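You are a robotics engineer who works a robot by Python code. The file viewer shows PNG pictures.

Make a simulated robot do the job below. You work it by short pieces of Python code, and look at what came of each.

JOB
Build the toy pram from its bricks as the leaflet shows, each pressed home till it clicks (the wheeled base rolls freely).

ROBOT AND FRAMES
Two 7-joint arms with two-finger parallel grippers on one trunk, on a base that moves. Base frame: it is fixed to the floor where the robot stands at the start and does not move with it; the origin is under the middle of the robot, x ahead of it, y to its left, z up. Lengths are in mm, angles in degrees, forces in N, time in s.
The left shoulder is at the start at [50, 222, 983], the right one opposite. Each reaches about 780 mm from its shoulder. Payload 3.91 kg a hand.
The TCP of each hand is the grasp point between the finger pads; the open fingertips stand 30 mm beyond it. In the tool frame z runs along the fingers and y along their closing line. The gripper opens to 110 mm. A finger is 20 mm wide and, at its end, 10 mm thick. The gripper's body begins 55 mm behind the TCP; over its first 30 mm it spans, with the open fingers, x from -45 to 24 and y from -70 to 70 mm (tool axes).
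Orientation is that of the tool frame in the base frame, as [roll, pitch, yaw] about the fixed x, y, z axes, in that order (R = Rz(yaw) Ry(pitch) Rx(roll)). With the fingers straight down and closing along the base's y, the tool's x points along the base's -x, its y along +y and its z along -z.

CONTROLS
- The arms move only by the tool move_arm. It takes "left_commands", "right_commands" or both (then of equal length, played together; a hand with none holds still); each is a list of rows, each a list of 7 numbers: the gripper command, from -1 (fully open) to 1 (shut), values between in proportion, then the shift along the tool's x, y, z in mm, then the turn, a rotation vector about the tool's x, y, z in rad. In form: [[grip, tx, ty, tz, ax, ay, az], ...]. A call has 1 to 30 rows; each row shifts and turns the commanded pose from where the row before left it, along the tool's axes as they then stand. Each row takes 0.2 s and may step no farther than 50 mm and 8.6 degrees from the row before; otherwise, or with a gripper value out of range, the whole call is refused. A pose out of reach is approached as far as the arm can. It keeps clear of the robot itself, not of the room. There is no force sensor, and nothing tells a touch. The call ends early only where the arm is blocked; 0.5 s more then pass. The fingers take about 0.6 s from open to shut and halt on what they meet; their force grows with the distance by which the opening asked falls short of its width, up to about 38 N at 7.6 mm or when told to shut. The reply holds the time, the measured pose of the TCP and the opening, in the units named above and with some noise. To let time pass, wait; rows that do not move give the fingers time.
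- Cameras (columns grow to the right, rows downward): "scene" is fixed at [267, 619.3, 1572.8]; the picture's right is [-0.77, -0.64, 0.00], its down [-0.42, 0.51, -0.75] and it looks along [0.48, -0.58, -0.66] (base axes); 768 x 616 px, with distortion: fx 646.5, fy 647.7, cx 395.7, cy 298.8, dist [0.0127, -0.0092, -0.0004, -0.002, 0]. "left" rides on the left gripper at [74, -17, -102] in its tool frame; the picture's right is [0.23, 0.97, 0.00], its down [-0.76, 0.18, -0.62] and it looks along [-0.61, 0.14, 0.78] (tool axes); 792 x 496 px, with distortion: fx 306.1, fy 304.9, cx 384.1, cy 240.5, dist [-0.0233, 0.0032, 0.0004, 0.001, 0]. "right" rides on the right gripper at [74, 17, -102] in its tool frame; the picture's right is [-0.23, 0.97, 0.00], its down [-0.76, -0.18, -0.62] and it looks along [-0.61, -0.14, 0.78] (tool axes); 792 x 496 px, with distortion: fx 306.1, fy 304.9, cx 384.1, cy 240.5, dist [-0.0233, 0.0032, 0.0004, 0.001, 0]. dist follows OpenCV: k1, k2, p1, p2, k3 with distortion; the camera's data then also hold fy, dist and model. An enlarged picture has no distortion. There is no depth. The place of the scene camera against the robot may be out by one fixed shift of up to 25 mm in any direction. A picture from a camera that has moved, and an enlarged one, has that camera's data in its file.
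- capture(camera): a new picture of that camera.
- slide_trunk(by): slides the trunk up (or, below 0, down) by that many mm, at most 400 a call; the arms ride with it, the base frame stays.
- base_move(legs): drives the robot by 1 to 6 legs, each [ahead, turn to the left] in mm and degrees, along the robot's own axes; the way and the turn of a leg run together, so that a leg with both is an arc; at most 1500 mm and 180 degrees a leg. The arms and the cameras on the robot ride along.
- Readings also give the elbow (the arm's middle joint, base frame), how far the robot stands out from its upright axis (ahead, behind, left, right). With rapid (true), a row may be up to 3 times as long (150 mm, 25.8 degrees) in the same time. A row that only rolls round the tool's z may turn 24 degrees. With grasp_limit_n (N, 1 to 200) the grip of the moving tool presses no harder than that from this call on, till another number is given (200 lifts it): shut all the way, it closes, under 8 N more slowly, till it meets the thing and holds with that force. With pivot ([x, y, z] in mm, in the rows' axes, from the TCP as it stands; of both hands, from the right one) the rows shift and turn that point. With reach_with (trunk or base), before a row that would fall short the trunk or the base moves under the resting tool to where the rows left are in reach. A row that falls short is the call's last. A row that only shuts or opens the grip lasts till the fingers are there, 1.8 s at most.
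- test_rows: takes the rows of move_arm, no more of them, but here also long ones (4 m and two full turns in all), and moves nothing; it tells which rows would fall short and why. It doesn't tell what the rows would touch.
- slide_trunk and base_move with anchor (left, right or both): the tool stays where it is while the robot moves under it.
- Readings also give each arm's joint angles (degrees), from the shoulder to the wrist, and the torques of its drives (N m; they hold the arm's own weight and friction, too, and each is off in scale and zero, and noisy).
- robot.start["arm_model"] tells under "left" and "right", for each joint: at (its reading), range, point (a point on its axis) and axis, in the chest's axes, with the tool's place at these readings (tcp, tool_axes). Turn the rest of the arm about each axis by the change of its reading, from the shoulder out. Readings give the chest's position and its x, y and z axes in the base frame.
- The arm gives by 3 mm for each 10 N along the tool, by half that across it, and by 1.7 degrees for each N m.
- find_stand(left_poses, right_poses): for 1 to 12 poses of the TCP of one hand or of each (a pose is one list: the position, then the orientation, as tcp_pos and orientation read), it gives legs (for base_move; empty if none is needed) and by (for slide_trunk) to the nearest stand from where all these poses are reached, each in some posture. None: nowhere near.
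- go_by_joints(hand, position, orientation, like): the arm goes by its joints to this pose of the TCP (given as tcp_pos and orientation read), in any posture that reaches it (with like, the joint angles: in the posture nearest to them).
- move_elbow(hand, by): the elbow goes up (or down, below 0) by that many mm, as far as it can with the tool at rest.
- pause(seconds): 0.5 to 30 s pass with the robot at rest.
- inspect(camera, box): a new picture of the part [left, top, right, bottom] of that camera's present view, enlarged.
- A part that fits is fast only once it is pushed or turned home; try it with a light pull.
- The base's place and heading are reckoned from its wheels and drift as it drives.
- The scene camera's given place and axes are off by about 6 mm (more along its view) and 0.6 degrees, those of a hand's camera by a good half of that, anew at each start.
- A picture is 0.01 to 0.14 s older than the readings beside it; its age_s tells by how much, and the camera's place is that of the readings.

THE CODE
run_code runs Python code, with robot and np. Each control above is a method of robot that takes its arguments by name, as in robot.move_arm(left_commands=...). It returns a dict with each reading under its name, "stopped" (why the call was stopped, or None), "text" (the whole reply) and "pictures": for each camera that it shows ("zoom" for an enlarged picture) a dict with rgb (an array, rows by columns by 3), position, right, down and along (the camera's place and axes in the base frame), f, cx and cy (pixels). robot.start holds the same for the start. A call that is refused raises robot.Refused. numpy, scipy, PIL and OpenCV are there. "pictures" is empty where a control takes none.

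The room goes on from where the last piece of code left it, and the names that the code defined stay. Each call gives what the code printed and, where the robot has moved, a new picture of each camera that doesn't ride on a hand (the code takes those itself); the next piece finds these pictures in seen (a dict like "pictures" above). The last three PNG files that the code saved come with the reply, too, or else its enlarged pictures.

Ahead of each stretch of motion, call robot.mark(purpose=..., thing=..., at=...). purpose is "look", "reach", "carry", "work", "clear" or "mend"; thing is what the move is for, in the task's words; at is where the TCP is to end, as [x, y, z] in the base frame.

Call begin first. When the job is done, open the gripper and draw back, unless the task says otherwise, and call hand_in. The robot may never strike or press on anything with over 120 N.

Request:
begin()

```text
The code runs in /workdir/runs/start0.
time_s: 0.0
left_tcp_pos: [388.7, 203.8, 1123.1]
left_orientation: [-180.0, 0.1, 180.0]
left_grip_width: 110.0
left_joint angles: [142.6, 36.5, -102.8, 80.6, -50.4, 115.2, -131.7]
left_joint torques: [9.22, -2.82, 4.16, -2.28, 0.0, -0.03, 0.07]
left_elbow: [205.4, 384.4, 1177.5]
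right_tcp_pos: [438.6, -154.0, 1127.0]
right_orientation: [180.0, 0.0, 180.0]
right_grip_width: 110.1
right_joint angles: [136.4, 23.5, -101.0, 64.2, -53.9, 115.2, -135.2]
right_joint torques: [11.0, -0.07, 2.89, -2.43, 0.09, -0.15, 0.2]
right_elbow: [247.0, -323.1, 1185.3]
trunk travel left (down, up): [-225.0, 257.0]
robot x, y, heading: [-0.3, 1.4, 0.1]
stands out: [487.0, 293.0, 453.0, 391.0]
chest position: [1.1, 1.4, 983.8]
chest axes: [[1.0, 0.0, 0.0], [0.0, 1.0, 0.0], [0.0, 0.0, 1.0]]
at 0 s; pictures: scene
```

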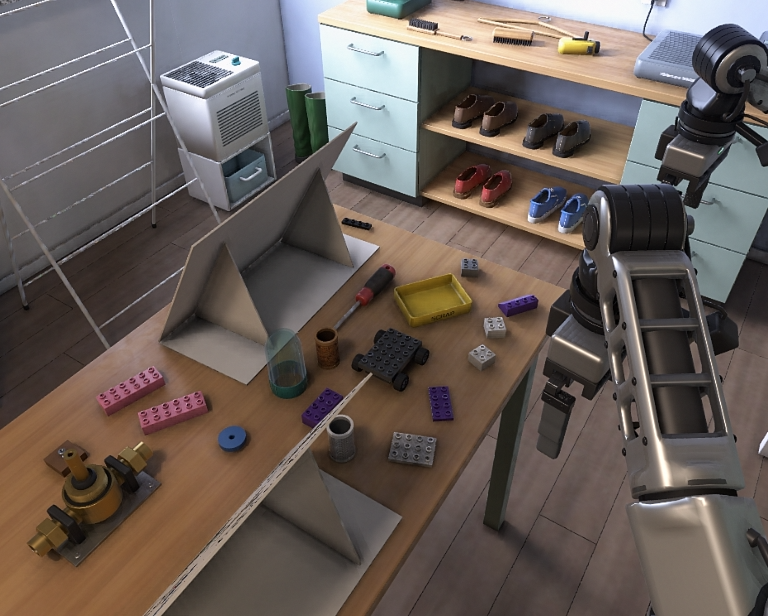

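```python
from PIL import Image
import json
print(robot.start.keys())
for k,v in robot.start.items():
    if k not in('pictures','text'): print(k, v)
def save(p,name): Image.fromarray(p['rgb']).save(name)
for c in ['left','right']:
    r=robot.capture(camera=c)
    p=r['pictures'][c]
    print({k:v for k,v in p.items() if k!='rgb'})
    save(p,c+'.png')
p=robot.start['pictures']['scene']
print({k:v for k,v in p.items() if k!='rgb'})
```

```text
dict_keys(['stopped', 'text', 'time_s', 'left_tcp_pos', 'left_orientation', 'left_grip_width', 'left_joint angles', 'left_joint torques', 'left_elbow', 'right_tcp_pos', 'right_orientation', 'right_grip_width', 'right_joint angles', 'right_joint torques', 'right_elbow', 'trunk travel left (down, up)', 'robot x, y, heading', 'stands out', 'chest position', 'chest axes', 'pictures', 'arm_model'])
stopped None
time_s 0.0
left_tcp_pos [388.7, 203.8, 1123.1]
left_orientation [-180.0, 0.1, 180.0]
left_grip_width 110.0
left_joint angles [142.6, 36.5, -102.8, 80.6, -50.4, 115.2, -131.7]
left_joint torques [9.22, -2.82, 4.16, -2.28, 0.0, -0.03, 0.07]
left_elbow [205.4, 384.4, 1177.5]
right_tcp_pos [438.6, -154.0, 1127.0]
right_orientation [180.0, 0.0, 180.0]
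right_grip_width 110.1
right_joint angles [136.4, 23.5, -101.0, 64.2, -53.9, 115.2, -135.2]
right_joint torques [11.0, -0.07, 2.89, -2.43, 0.09, -0.15, 0.2]
right_elbow [247.0, -323.1, 1185.3]
trunk travel left (down, up) [-225.0, 257.0]
robot x, y, heading [-0.3, 1.4, 0.1]
stands out [487.0, 293.0, 453.0, 391.0]
chest position [1.1, 1.4, 983.8]
chest axes [[1.0, 0.0, 0.0], [0.0, 1.0, 0.0], [0.0, 0.0, 1.0]]
arm_model {'left': {'at': [142.59, 36.52, -102.85, 80.56, -50.44, 115.16, -131.69], 'range': [[-66.0, 170.0], [-23.0, 147.0], [-147.0, 147.0], [2.0, 144.0], [-164.0, 164.0], [-115.0, 115.0], [-172.0, 172.0]], 'point': [[50.0, 157.8, 0.0], [50.0, 222.2, 0.0], [93.6, 275.4, 57.0], [205.9, 383.7, 196.5], [269.3, 335.8, 247.3], [387.2, 203.5, 330.7], [387.2, 203.5, 275.7]], 'axis': [[0.0, -1.0, 0.0], [-0.7943, 0.0, 0.6076], [-0.4883, -0.5951, -0.6383], [0.694, 0.1787, -0.6975], [-0.6021, 0.6753, -0.426], [0.7464, 0.6655, 0.0001], [-0.0007, 0.0006, 1.0]], 'slides': [False, False, False, False, False, False, False], 'tcp': [387.3, 203.4, 140.7], 'tool_axes': [[-1.0, -0.0004, -0.0007], [-0.0004, 1.0, -0.0006], [0.0007, -0.0006, -1.0]]}, 'right': {'at': [136.44, 23.48, -101.04, 64.17, -53.95, 115.16, -135.22], 'range': [[-66.0, 170.0], [-23.0, 147.0], [-147.0, 147.0], [2.0, 144.0], [-164.0, 164.0], [-115.0, 115.0], [-172.0, 172.0]], 'point': [[50.0, -157.8, 0.0], [50.0, -222.2, 0.0], [106.4, -257.8, 59.3], [246.3, -322.8, 200.8], [313.3, -279.1, 250.7], [439.2, -154.4, 334.1], [439.2, -154.4, 279.1]], 'axis': [[0.0, -1.0, 0.0], [0.7247, 0.0, -0.6891], [0.632, -0.3984, 0.6647], [-0.6587, 0.1756, 0.7316], [0.6428, 0.6368, 0.4259], [-0.7038, 0.7104, 0.0002], [0.0004, 0.0007, -1.0]], 'slides': [False, False, False, False, False, False, False], 'tcp': [439.3, -154.3, 144.1], 'tool_axes':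 [[-1.0, 0.0007, -0.0004], [0.0007, 1.0, 0.0007], [0.0004, 0.0007, -1.0]]}}
{'position': array([ 312.8,  187.8, 1226.5]), 'right': array([-2.273e-01,  9.738e-01, -9.000e-04]), 'down': array([0.7604, 0.1781, 0.6246]), 'along': array([ 0.6084,  0.1413, -0.7809]), 'f': 306.1, 'cx': 384.1, 'cy': 240.5, 'fy': 304.9, 'dist': array([-0.0233,  0.0032,  0.0004,  0.001 ,  0.    ]), 'model': 'radial', 'age_s': 0.082}
{'position': array([ 365.4, -135. , 1229.3]), 'right': array([2.281e-01, 9.737e-01, 6.000e-04]), 'down': array([ 0.7612, -0.1787,  0.6234]), 'along': array([ 0.607 , -0.1418, -0.7819]), 'f': 306.1, 'cx': 384.1, 'cy': 240.5, 'fy': 304.9, 'dist': array([-0.0233,  0.0032,  0.0004,  0.001 ,  0.    ]), 'model': 'radial', 'age_s': 0.08}
{'position': array([ 267. ,  619.3, 1572.8]), 'right': array([-0.7683, -0.64  ,  0.    ]), 'down': array([-0.4233,  0.5081, -0.7501]), 'along': array([ 0.4801, -0.5763, -0.6613]), 'f': 646.5, 'cx': 395.7, 'cy': 298.8, 'fy': 647.7, 'dist': array([ 0.0127, -0.0092, -0.0004, -0.002 ,  0.    ]), 'model': 'radial', 'age_s': 0.076}
at 0 s; pictures: left.png, right.png
```

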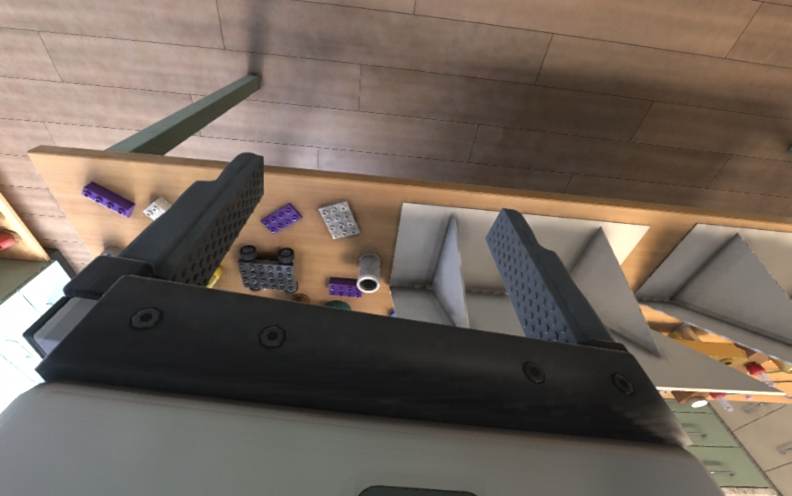

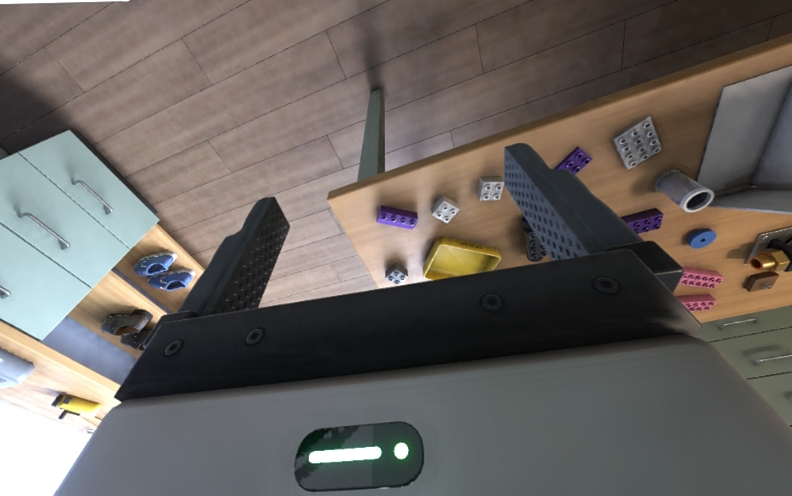

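```python
def zoom(cam,box,name):
    r=robot.inspect(camera=cam,box=box); p=r['pictures']['zoom']; save(p,name); return p
z1=zoom('scene',[280,230,560,480],'z1.png')
z2=zoom('scene',[130,100,400,400],'z2.png')
z3=zoom('scene',[0,330,420,616],'z3.png')
print({k:v for k,v in z1.items() if k!='rgb'}, z1['rgb'].shape)
```

```text
{'position': array([ 267. ,  619.3, 1572.8]), 'right': array([-0.7683, -0.64  ,  0.    ]), 'down': array([-0.4233,  0.5081, -0.7501]), 'along': array([ 0.4801, -0.5763, -0.6613]), 'f': 1591.8, 'cx': 323.7, 'cy': 169.0, 'age_s': 0.076} (614, 768, 3)
at 0 s; pictures: z1.png, z2.png, z3.png
```

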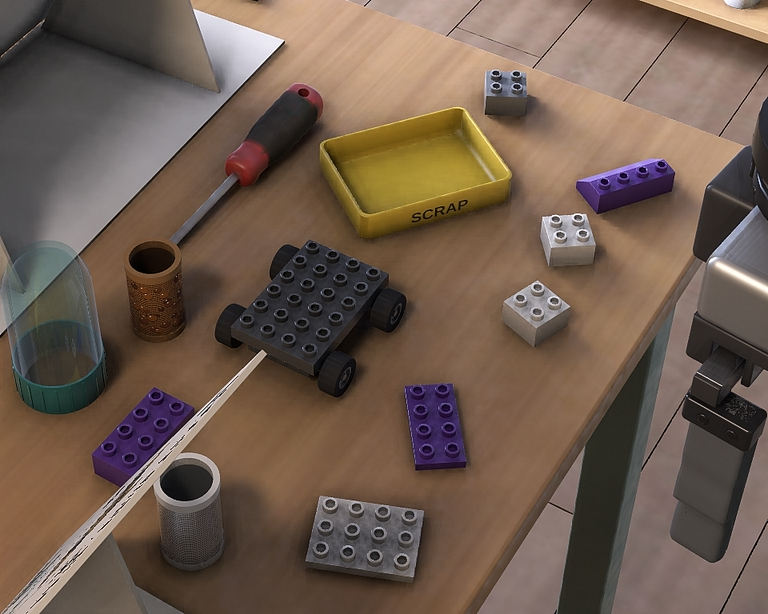

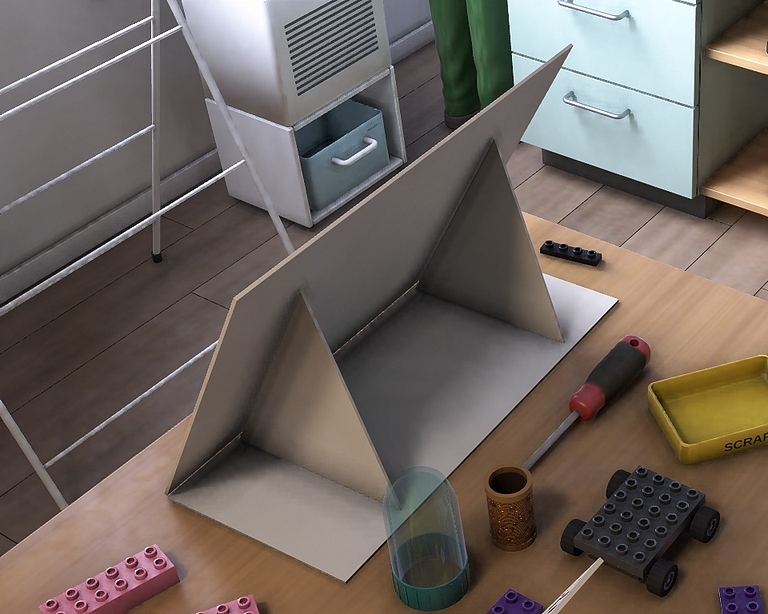

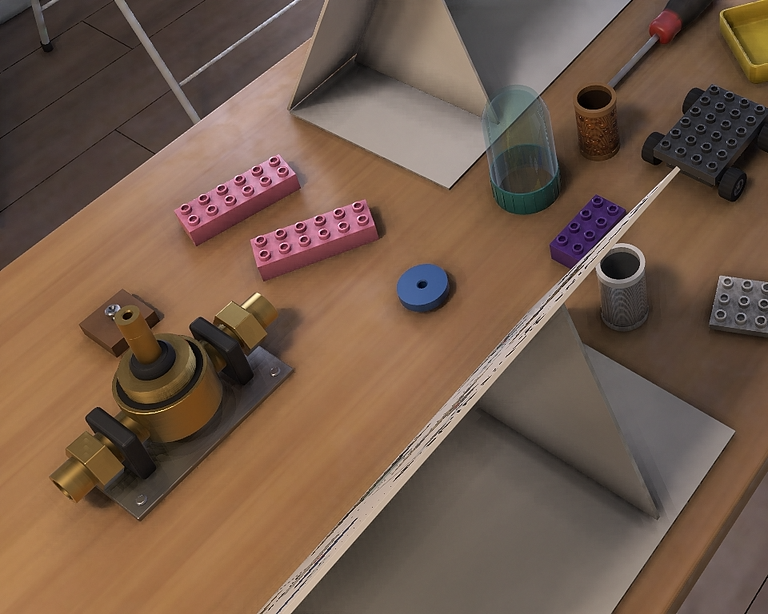

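```python
import cv2
def K(p): return np.array([[p['f'],0,p['cx']],[0,p.get('fy',p['f']),p['cy']],[0,0,1.]])
def D(p): return np.array(p['dist'],float) if 'dist' in p else np.zeros(5)
def Rc(p):
    R=np.array([p['right'],p['down'],p['along']],float)
    u,s,vt=np.linalg.svd(R); return u@vt
def ray(p,uv):
    n=cv2.undistortPoints(np.array([[uv]],float),K(p),D(p))[0,0]
    d=Rc(p).T@np.array([n[0],n[1],1.]); return np.array(p['position'],float),d/np.linalg.norm(d)
def onz(p,uv,z):
    o,d=ray(p,uv); return o+d*(z-o[2])/d[2]
def proj(p,X):
    X=np.atleast_2d(np.array(X,float)); Xc=(X-p['position'])@Rc(p).T
    uv,_=cv2.projectPoints(Xc,np.zeros(3),np.zeros(3),K(p),D(p)); return uv[:,0]
def tri(*obs):
    A=np.zeros((3,3));b=np.zeros(3);rs=[]
    for p,uv in obs:
        o,d=ray(p,uv);M=np.eye(3)-np.outer(d,d);A+=M;b+=M@o;rs.append((o,M))
    X=np.linalg.solve(A,b); return X.round(1),[round(float(np.linalg.norm(M@(X-o))),1) for o,M in rs]
S0=robot.capture(camera='scene')['pictures']['scene']
L0=robot.capture(camera='left')['pictures']['left']
R0=robot.capture(camera='right')['pictures']['right']
print('grey3x4',tri((S0,(413,446)),(L0,(339,220)),(R0,(638,143))))
print('purple slope',tri((S0,(519,301)),(L0,(108,198)),(R0,(397,215))))
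print('white',tri((S0,(495,323)),(R0,(445,209))))
print('corner',tri((L0,(28,152)),(R0,(328,197))))
print('cup',tri((S0,(341,426)),(L0,(369,284)),(R0,(697,201))))
print('blue',tri((S0,(233,436)),(R0,(701,239))))
zl=zoom('left',[380,180,792,440],'z1.png')
zl2=zoom('left',[200,170,420,330],'z2.png')
zr=zoom('right',[350,100,792,330],'z3.png')
```

```text
grey3x4 (array([603.1, 180.1, 811.3]), [3.3, 6.3, 3.3])
purple slope (array([ 644.8, -178.1,  814.9]), [2.1, 3.6, 3.9])
white (array([ 646.6, -100.6,  815.6]), [0.6, 0.6])
corner (array([ 589.2, -276.7,  810.5]), [4.0, 4.0])
cup (array([679.5, 246.8, 866.1]), [7.7, 8.9, 3.6])
blue (array([809.2, 333.2, 814. ]), [1.9, 1.9])
at 0 s; pictures: z1.png, z2.png, z3.png
```

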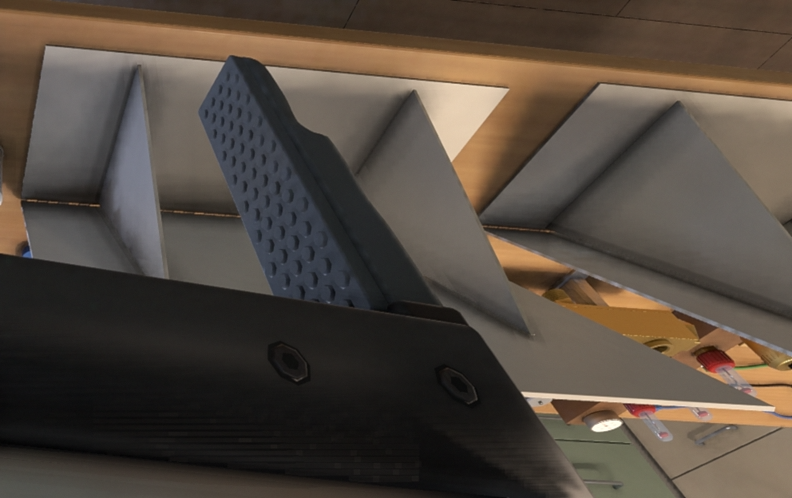

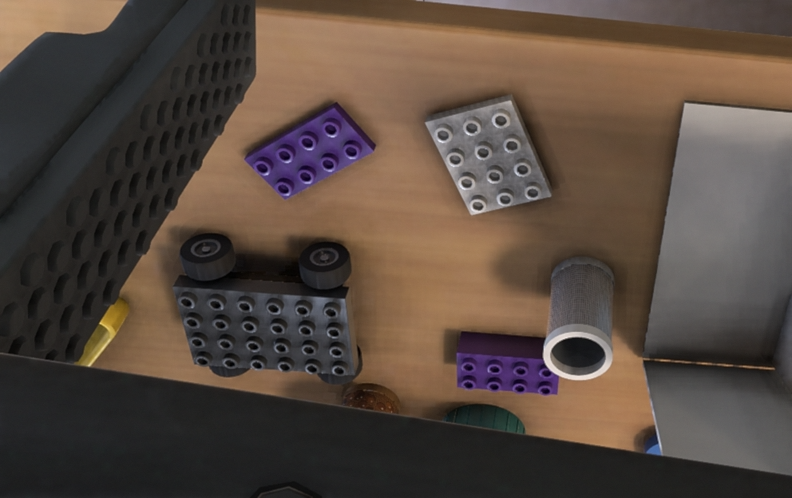

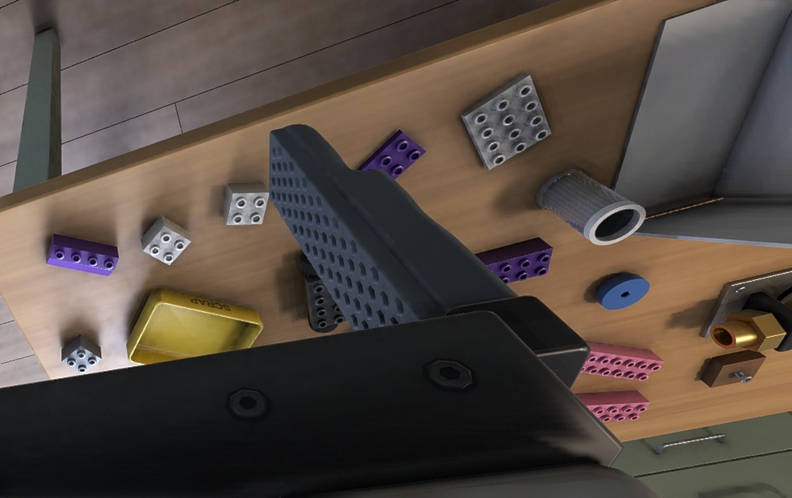

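```python
for n,uv in dict(st1_a=(160,342),st1_b=(247,382),st1_c=(380,246),st2_a=(401,517),st2_b=(345,608),tab_far1=(0,428),tab_far2=(170,305),tab_r=(340,207),tab_r2=(550,286),tab_n=(545,340),tab_n2=(370,610),
   base=(390,355),pink1=(130,392),pink2=(172,413),purp=(322,410),purpplate=(440,403),grey=(413,448),w1=(482,358),w2=(495,327),slope=(518,305),g22=(470,268),black=(357,223),tray=(432,300),sd=(370,290),dome=(288,383),br=(328,360),cup=(342,450)).items():
    print(n,onz(S0,uv,802).round(0))
# top edge of stand 1 for various z
for z in (950,1000,1050):
    print(z,onz(S0,(192,243),z).round(0),onz(S0,(356,123),z).round(0), onz(S0,(372,373),z).round(0))
print(tri((S0,(372,373)),(L0,(395,320))))
for uv in [(403,203),(648,226),(392,287),(695,224),(637,300)]: print(onz(L0,uv,802).round(0))
```

```text
st1_a [1059.  283.  802.]
st1_b [880. 249. 802.]
st1_c [ 952. -154.  802.]
st2_a [546. 273. 802.]
st2_b [523. 404. 802.]
tab_far1 [1088.  537.  802.]
tab_far2 [1124.  217.  802.]
tab_r [1109. -204.  802.]
tab_r2 [ 631. -262.  802.]
tab_n [ 567. -133.  802.]
tab_n2 [499. 387. 802.]
base [745.  61. 802.]
pink1 [1003.  377.  802.]
pink2 [919. 360. 802.]
purp [750. 213. 802.]
purpplate [621.  89. 802.]
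grey [602. 179. 802.]
w1 [625. -31. 802.]
w2 [ 649. -105.  802.]
slope [ 648. -179.  802.]
g22 [ 774. -211.  802.]
black [1040. -184.  802.]
tray [774. -92. 802.]
sd [878. -41. 802.]
dome [829. 209. 802.]
br [815. 134. 802.]
cup [677. 246. 802.]
950 [1058.  182.  950.] [1140. -298.  950.] [650. 207. 950.]
1000 [ 994.  217. 1000.] [1070. -225. 1000.] [ 619.  240. 1000.]
1050 [ 931.  252. 1050.] [1000. -151. 1050.] [ 589.  273. 1050.]
(array([ 597.5,  261. , 1018.1]), [10.4, 10.4])
[561. 277. 802.]
[508. 702. 802.]
[758. 308. 802.]
[485. 780. 802.]
[679. 827. 802.]
at 0 s; pictures: none, as the robot has not moved
```

```python
z=zoom('scene',[230,440,330,540],'z1.png')
z=zoom('scene',[140,516,260,616],'z2.png')
z=zoom('left',[600,280,792,440],'z3.png')
```

```text
at 0 s; pictures: z1.png, z2.png, z3.png
```

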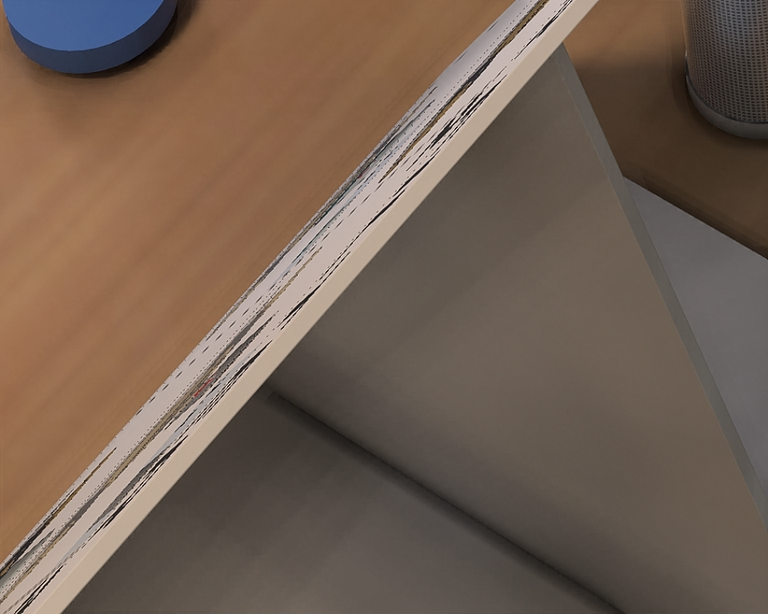

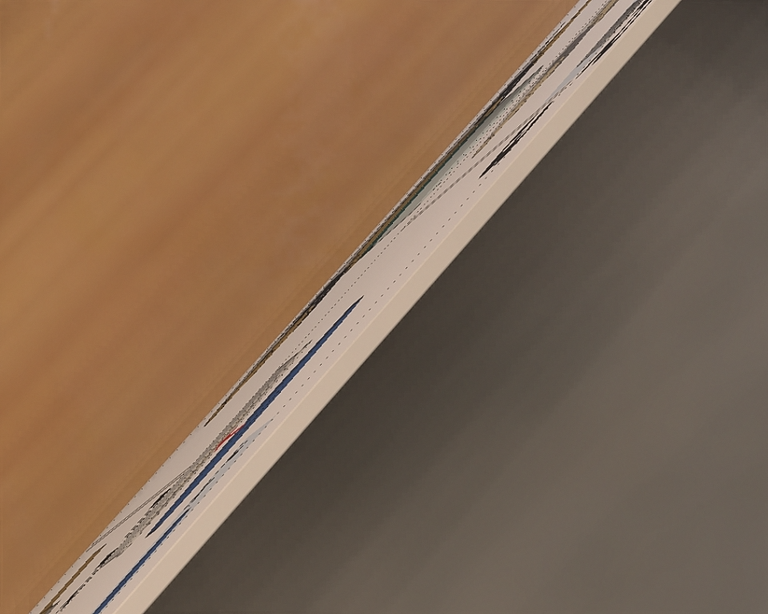

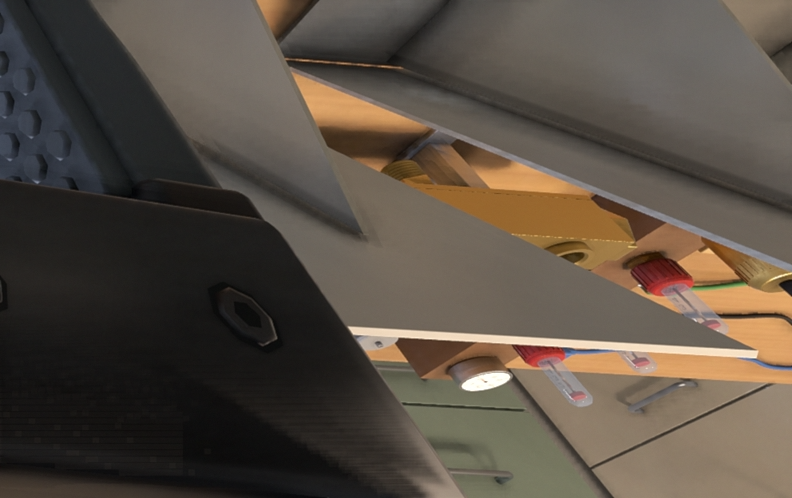

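```python
from scipy.spatial.transform import Rotation as Ro, Slerp
from scipy.optimize import least_squares
np.set_printoptions(suppress=True,precision=2,linewidth=160)
def RfromO(o): return Ro.from_euler('xyz',o,degrees=True).as_matrix()
def OfromR(R): return Ro.from_matrix(R).as_euler('xyz',degrees=True)
AM=robot.start['arm_model']
def fk(h,q,full=False):
    m=AM[h]; T=np.eye(4); pts=[]
    for i in range(7):
        a=np.array(m['axis'][i],float);a/=np.linalg.norm(a);p=np.array(m['point'][i],float)
        pts.append(T[:3,:3]@p+T[:3,3])
        R=Ro.from_rotvec(a*np.radians(q[i]-m['at'][i])).as_matrix()
        Ti=np.eye(4);Ti[:3,:3]=R;Ti[:3,3]=p-R@p;T=T@Ti
    P=T[:3,:3]@np.array(m['tcp'])+T[:3,3]; R=T[:3,:3]@np.array(m['tool_axes']).T
    return (P,R,np.array(pts)) if full else (P,R)
print('leg foot',tri((L0,(253,80)),(R0,(376,92))), onz(L0,(246,76),0),onz(L0,(262,82),0),onz(R0,(371,90),0),onz(R0,(383,90),0),onz(S0,(484,524),0),onz(S0,(500,531),0))
print('floor top row',onz(L0,(100,0),0),onz(L0,(400,0),0),onz(R0,(400,0),0),onz(R0,(700,0),0))
print(robot.find_stand(right_poses=[[1080,40,1180,180,-45,8]])['text'])
print(robot.find_stand(right_poses=[[745,60,850,180,0,8],[650,-180,840,180,0,8]],left_poses=[[745,60,850,180,0,8],[920,360,840,180,0,8]])['text'])
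print(robot.find_stand(left_poses=[[745,60,850,180,0,8],[1003,377,840,180,0,8]])['text'])
```

```text
leg foot (array([ 630. , -222.3,   17.2]), [10.6, 10.6]) [ 637.33 -251.      0.  ] [ 645.09 -194.28    0.  ] [ 612.09 -242.17    0.  ] [ 622.29 -198.94    0.  ] [ 655.86 -211.99    0.  ] [ 612.59 -222.28    0.  ]
floor top row [ 509.61 -705.21    0.  ] [301.28 235.14   0.  ] [374.65 -85.15   0.  ] [584.57 854.93   0.  ]
legs: [[0.0, 31.0], [437.3, 0.0], [0.0, -16.0]]
by: 200.0
legs: [[0.0, 11.3], [382.4, 0.0], [0.0, -26.3]]
by: 0.0
legs: [[0.0, 21.8], [403.9, 0.0], [0.0, -81.8]]
by: -100.0
at 0 s; pictures: scene
```

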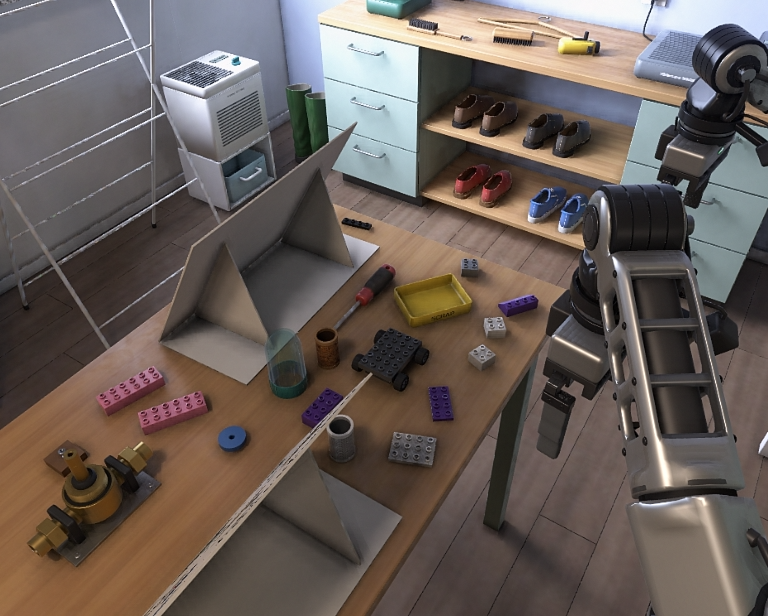

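```python
ST=dict(robot.start)
GR={'left':-1.0,'right':-1.0}
def upd(r):
    for k,v in r.items():
        if k not in('pictures','text'): ST[k]=v
    return r
def pose(h): return np.array(ST[h+'_tcp_pos'],float),RfromO(ST[h+'_orientation'])
def show(r=None):
    for h in('left','right'):
        print(h,ST[h+'_tcp_pos'],ST[h+'_orientation'],'w',ST[h+'_grip_width'],'q',ST[h+'_joint angles'],'elb',ST[h+'_elbow'])
    print('t',ST['time_s'],'base',ST['robot x, y, heading'],'chest',ST['chest position'],'stopped',ST['stopped'])
def g_of(w): return float(np.clip(1-2*w/110.,-1,1))
def rows_from(P0,R0,poses):
    rows=[];P,R=P0,R0
    for Pn,Rn,g in poses:
        rows.append([float(g)]+[float(x) for x in R.T@(Pn-P)]+[float(x) for x in Ro.from_matrix(R.T@Rn).as_rotvec()])
        P,R=Pn,Rn
    return rows
def ease(n):
    if n<=3: return np.arange(1,n+1)/n
    w=np.ones(n); w[0]=w[-1]=0.5
    return np.cumsum(w)/w.sum()
def seg(P0,R0,g0,P1,R1,g1,step=45,ang=8,rv=None,n=None):
    P1=np.array(P1,float)
    if rv is None: rv=Ro.from_matrix(R0.T@R1).as_rotvec()
    m=max(np.linalg.norm(P1-P0)/step,np.degrees(np.linalg.norm(rv))/ang,1e-6)
    if n is None:
        n=int(np.ceil(m)); n=n+1 if n>3 else n
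    return [(P0+(P1-P0)*s,R0@Ro.from_rotvec(rv*s).as_matrix(),g0+(g1-g0)*s) for s in ease(n)]
robot.mark(purpose='look',thing='leaflet',at=[600,-130,1300])
upd(robot.slide_trunk(by=240)); show()
P0,R0_=pose('right')
n=25;ps=[]
P1=np.array([600,-130,1300.])
for s in ease(n):
    R=Ro.from_euler('y',-30*s,degrees=True).as_matrix()@R0_@Ro.from_euler('z',180*s,degrees=True).as_matrix()
    ps.append((P0+(P1-P0)*s,R,-1))
rows=rows_from(P0,R0_,ps)
print(np.degrees(np.linalg.norm(np.array(rows)[:,4:],axis=1)).max(), OfromR(ps[-1][1]))
print(robot.test_rows(right_commands=rows)['text'])
```

```text
left [387.5, 204.2, 1363.3] [-180.0, 0.1, 180.0] w 110.0 q [142.5, 36.5, -102.6, 80.4, -50.5, 115.4, -131.7] elb [205.0, 382.8, 1418.8]
right [438.0, -155.4, 1366.6] [180.0, 0.0, 179.9] w 110.1 q [136.4, 23.5, -101.0, 64.2, -53.9, 115.2, -135.2] elb [245.7, -322.7, 1424.9]
t 3.5 base [-0.3, 1.4, 0.1] chest [0.1, -0.3, 1221.6] stopped None
7.603306403156971 [-179.94  -30.     -0.12]
every row is in reach
at 4 s; pictures: scene
```

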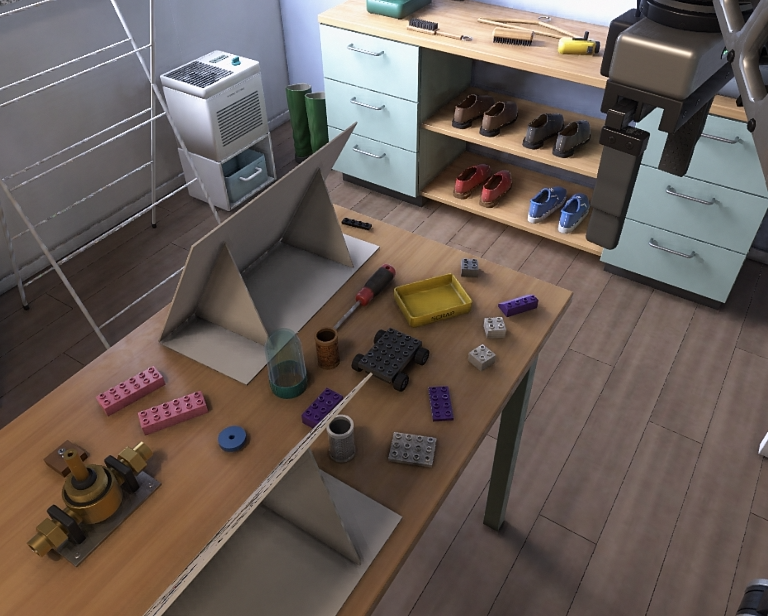

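```python
S1=seen['scene']
upd(robot.move_arm(right_commands=rows)); show(); print(ST['stands out'])
def cap(c,name=None):
    r=robot.capture(camera=c); p=r['pictures'][c]
    if name: save(p,name)
    return p
R1=cap('right','right.png'); L1=cap('left','left.png')
```

```text
left [387.3, 204.1, 1363.6] [-180.0, 0.1, 180.0] w 110.0 q [142.5, 36.5, -102.6, 80.5, -50.5, 115.3, -131.6] elb [204.9, 382.4, 1419.3]
right [600.1, -129.6, 1301.0] [-179.8, -30.1, 0.1] w 110.1 q [135.2, 14.5, -125.5, 61.2, -60.3, 71.2, 36.9] elb [262.3, -279.7, 1422.6]
t 9.0 base [-0.3, 1.4, 0.1] chest [0.0, -0.3, 1222.1] stopped None
[631.0, 293.0, 452.0, 356.0]
at 9 s; pictures: scene, right.png, left.png
```

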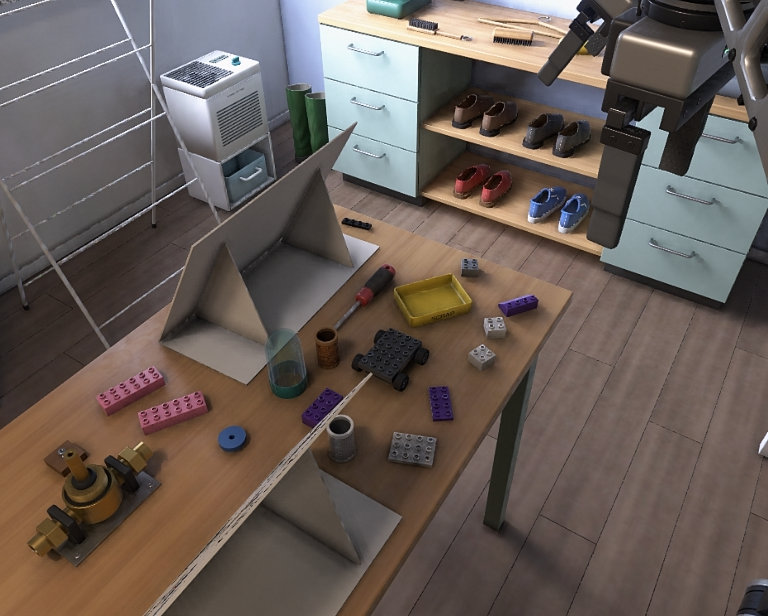

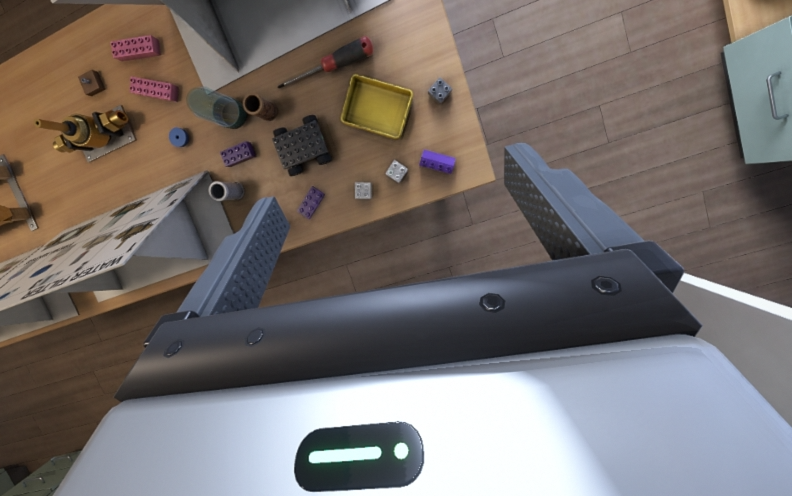

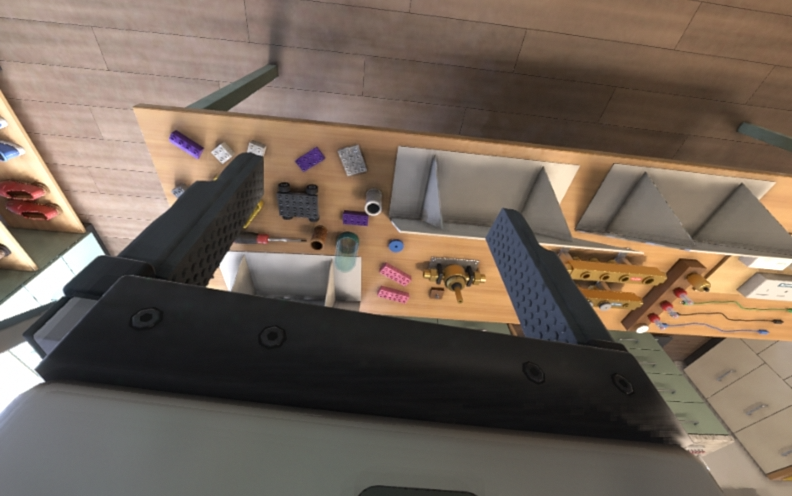

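```python
def move(h,wps,test=False,**kw):
    # wps: list of (P,R,g[,dict])
    P,R=pose(h); g=GR[h]; P0,R0=P,R; ps=[]
    for w in wps:
        k=w[3] if len(w)>3 else {}
        ps+=seg(P,R,g,w[0],w[1],w[2],**k); P,R,g=ps[-1]
    rows=rows_from(P0,R0,ps)
    if test: return robot.test_rows(**{h+'_commands':rows[:30]})['text'],len(rows)
    for i in range(0,len(rows),30):
        r=upd(robot.move_arm(**{h+'_commands':rows[i:i+30]},**kw))
        if r['stopped']: print('STOPPED',r['stopped']); break
    GR[h]=g
    return r
print('white furniture',onz(R1,(683,275),800),onz(R1,(792,310),800),tri((R1,(683,275)),(S1,(760,448))))
w=[([610,-130,1225],RfromO([180,-8,0]),-1)]
t=move('right',w,test=True); print(t)
if 'every' in t[0]:
    robot.mark(purpose='look',thing='leaflet',at=[610,-130,1225])
    move('right',w); show(); print(ST['stands out'])
    R2=cap('right','right.png')
```

```text
white furniture [ 358.04 -611.73  800.  ] [ 256.17 -798.28  800.  ] (array([  116.3, -1071.8,     5.5]), [118.6, 118.6])
('every row is in reach', 3)
left [387.5, 204.1, 1363.6] [-180.0, 0.1, 180.0] w 110.0 q [142.5, 36.5, -102.6, 80.5, -50.5, 115.3, -131.6] elb [204.9, 382.4, 1419.3]
right [610.2, -129.3, 1225.8] [-179.8, -7.6, 0.0] w 110.1 q [117.9, 3.2, -123.5, 30.3, -52.4, 92.6, 21.9] elb [318.4, -221.3, 1351.5]
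t 10.0 base [-0.3, 1.4, 0.1] chest [-0.6, -0.7, 1222.9] stopped None
[695.0, 293.0, 452.0, 295.0]
at 10 s; pictures: scene, right.png
```

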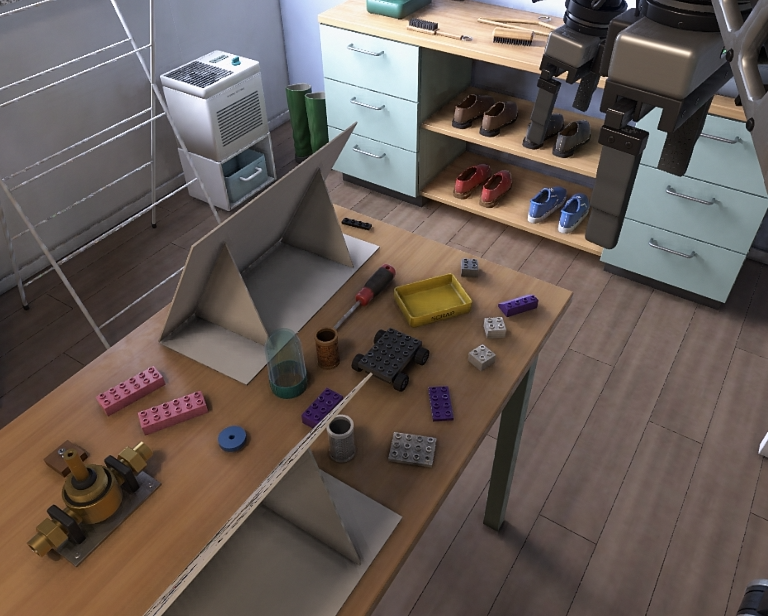

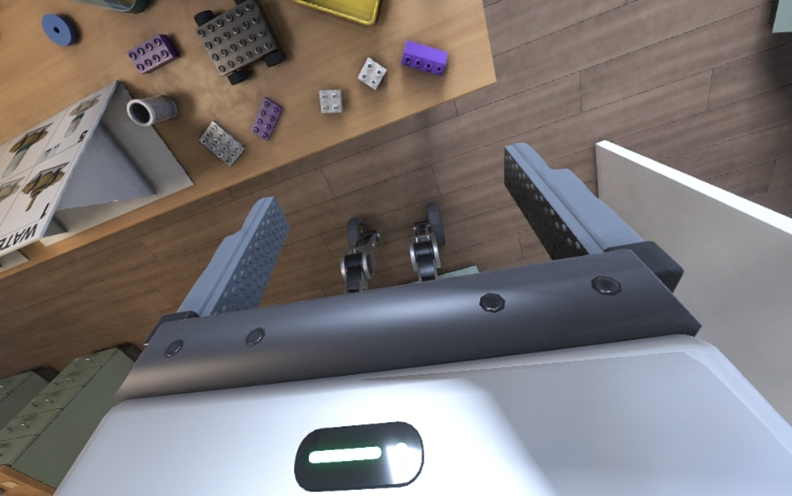

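```python
z=zoom('right',[310,185,500,305],'z1.png')
for uv in [(354,217),(433,204)]: print(onz(R2,uv,30))
for uv in [(355,255),(425,243)]: print([onz(R2,uv,z) for z in (400,500,600)])
print('white',tri((R1,(683,275)),(R2,(603,143))), onz(R2,(597,145),400),onz(R2,(597,200),0))
print('corner',tri((R1,(494,180)),(R2,(496,81)),(S1,(572,291)),(L1,(134,107))))
z=zoom('right',[100,0,480,180],'z2.png')
```

```text
[ 69.26 185.21  30.  ]
[  56.75 -192.2    30.  ]
[array([ 86.97, 131.2 , 400.  ]), array([149.19, 101.55, 500.  ]), array([211.41,  71.9 , 600.  ])]
[array([  85.2 , -128.96,  400.  ]), array([ 147.61, -130.82,  500.  ]), array([ 210.02, -132.67,  600.  ])]
white (array([ 802.3,  127.6, 1795. ]), [36.7, 36.7]) [ 318.4  -681.72  400.  ] [ -96.85 -939.22   -0.  ]
corner (array([ 603.7, -293.8,  786.6]), [3.2, 1.3, 4.3, 2.6])
at 10 s; pictures: z1.png, z2.png
```

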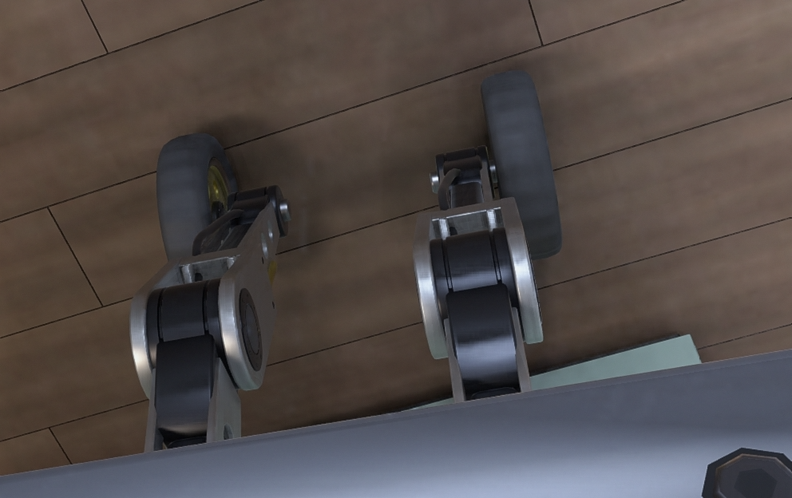

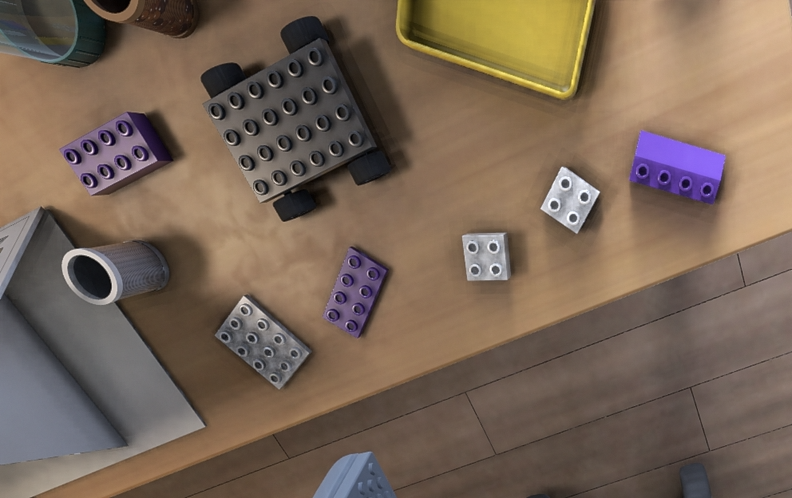

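```python
robot.mark(purpose='look',thing='leaflet',at=[980,-22,1225])
r=upd(robot.base_move(legs=[[360,7.7]])); show(); print(ST['stands out'])
R3=cap('right','right.png'); L3=cap('left','left.png')
```

```text
left [712.0, 278.2, 1364.0] [-179.9, 0.0, -172.2] w 110.0 q [142.5, 36.5, -102.6, 80.5, -50.5, 115.3, -131.6] elb [508.8, 433.8, 1418.2]
right [980.1, -20.8, 1226.2] [-179.8, -7.8, 7.9] w 110.1 q [118.0, 3.1, -123.5, 30.4, -52.5, 92.4, 22.0] elb [701.2, -153.1, 1354.3]
t 12.6 base [356.2, 27.1, 7.9] chest [357.7, 24.3, 1222.8] stopped None
[695.0, 293.0, 452.0, 294.0]
at 13 s; pictures: scene, right.png, left.png
```

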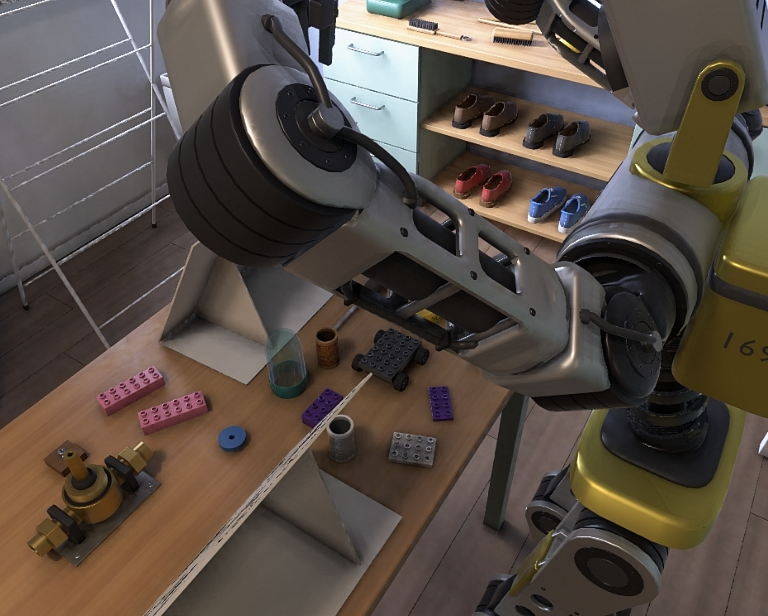

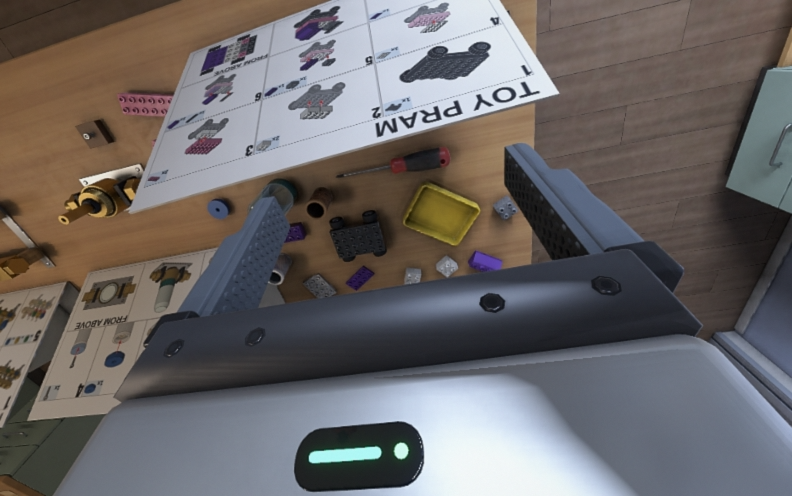

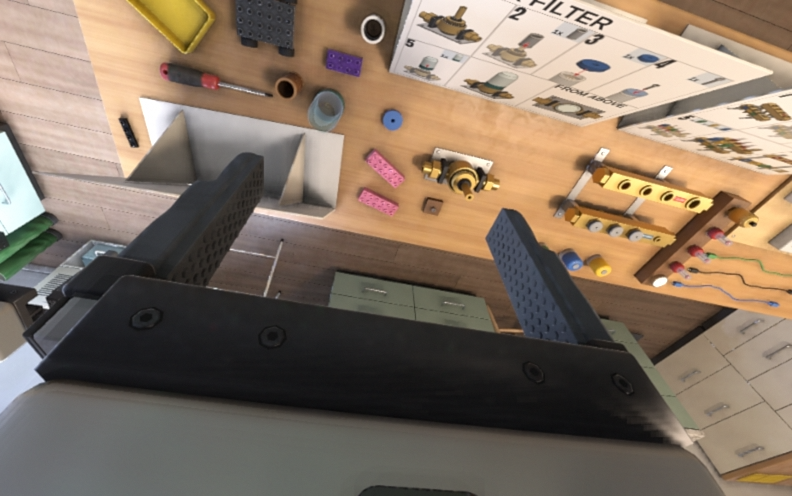

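```python
# leaflet plane from corners
TL=(558,93);TR=(130,212);BR=(191,53)
br=onz(R3,BR,795); print(br)
for z in (1040,1050,1060,1070): print(z,onz(R3,TL,z),onz(R3,TR,z))
def tiles(cam,boxes):
    return [robot.inspect(camera=cam,box=b)['pictures']['zoom'] for b in boxes]
boxes=[[x,y,x+132,y+83] for x in range(120,560,110) for y in (0,66,132)]
T1=tiles('right',boxes)
print(T1[0]['f'],T1[0]['rgb'].shape)
def rectify(ts,O,U,V,W,H,s):
    xs,ys=np.meshgrid(np.arange(int(W*s))/s,np.arange(int(H*s))/s)
    X=O+xs[...,None]*U+ys[...,None]*V
    out=np.zeros(xs.shape+(3,),np.float32);ws=np.zeros(xs.shape,np.float32)
    for p in ts:
        Xc=(X-p['position'])@Rc(p).T
        u=(p['f']*Xc[...,0]/Xc[...,2]+p['cx']).astype(np.float32);v=(p['f']*Xc[...,1]/Xc[...,2]+p['cy']).astype(np.float32)
        h,w=p['rgb'].shape[:2]
        wt=np.clip(np.minimum(np.minimum(u,w-1-u),np.minimum(v,h-1-v)),0,None)
        im=cv2.remap(p['rgb'],u,v,cv2.INTER_CUBIC).astype(np.float32)
        m=wt>ws; out[m]=im[m]; ws[m]=wt[m]
    return out.clip(0,255).astype(np.uint8)
O=onz(R3,TL,1055);tr=onz(R3,TR,1055);U=(tr-O);W=np.linalg.norm(U);U/=W;V=br-tr;V-=U*(V@U);H=np.linalg.norm(V);V/=H
print(W,H,U,V)
im=rectify(T1,O,U,V,W,H,4);Image.fromarray(im).save('leaf.png')
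```

```text
[1080.57  288.46  795.  ]
1040 [1002.22 -166.73 1040.  ] [ 921.74  279.12 1040.  ]
1050 [1003.48 -162.07 1050.  ] [ 925.71  268.74 1050.  ]
1060 [1004.73 -157.41 1060.  ] [ 929.68  258.37 1060.  ]
1070 [1005.99 -152.75 1070.  ] [ 933.65  248.   1070.  ]
1713.5 (498, 792, 3)
430.1438054044564 302.62825608295833 [-0.18  0.98  0.  ] [ 0.5   0.09 -0.86]
at 13 s; pictures: leaf.png
```

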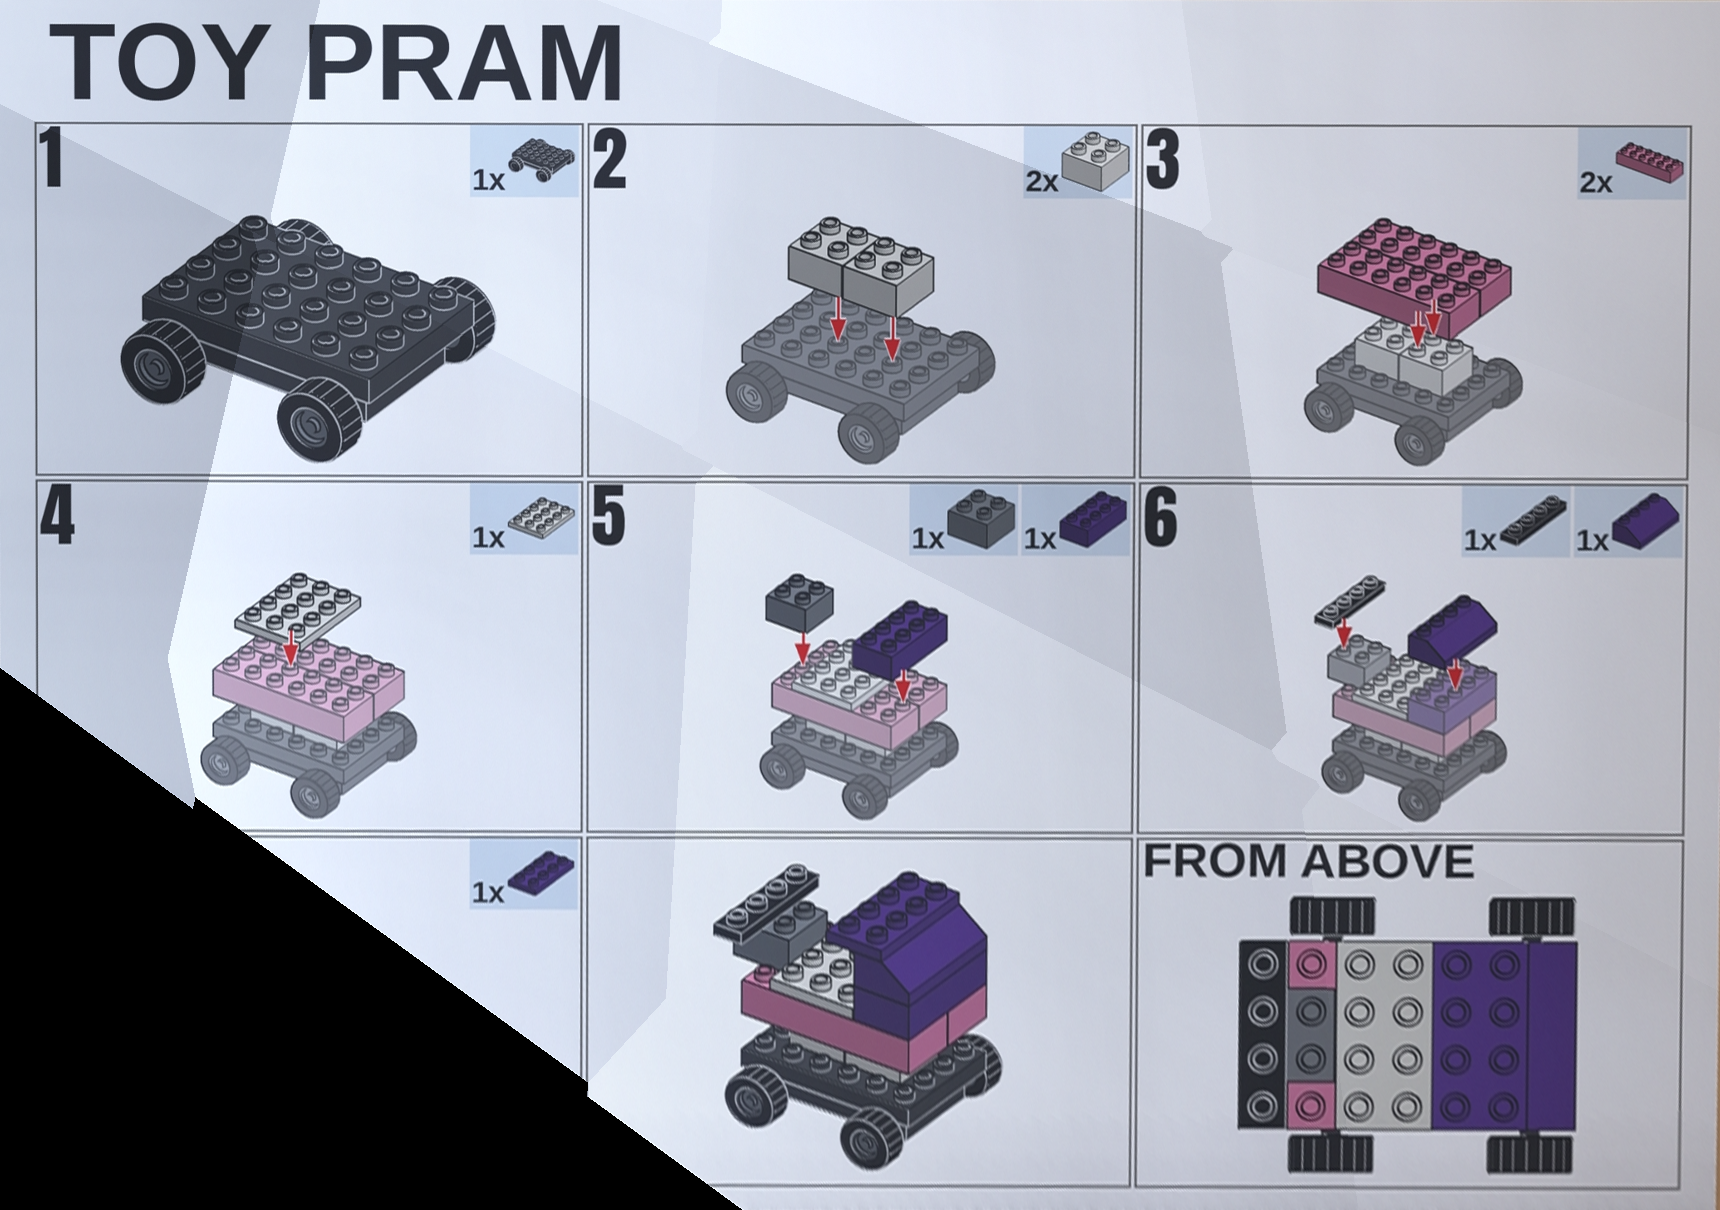

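```python
def panel(x0,y0,x1,y1,s=9):
    return rectify(T1,O+U*x0/4+V*y0/4,U,V,(x1-x0)/4,(y1-y0)/4,s)
a=np.hstack([panel(700,190,1020,480,11),panel(1260,190,1580,480,11)]);Image.fromarray(a).save('a.png')
a=np.hstack([panel(170,550,440,830),panel(720,550,990,830),panel(1280,550,1550,830)]);Image.fromarray(a).save('b.png')
a=np.hstack([panel(690,845,1030,1190),panel(1210,845,1610,1190)]);Image.fromarray(a).save('c.png')
```

```text
at 13 s; pictures: a.png, b.png, c.png
```

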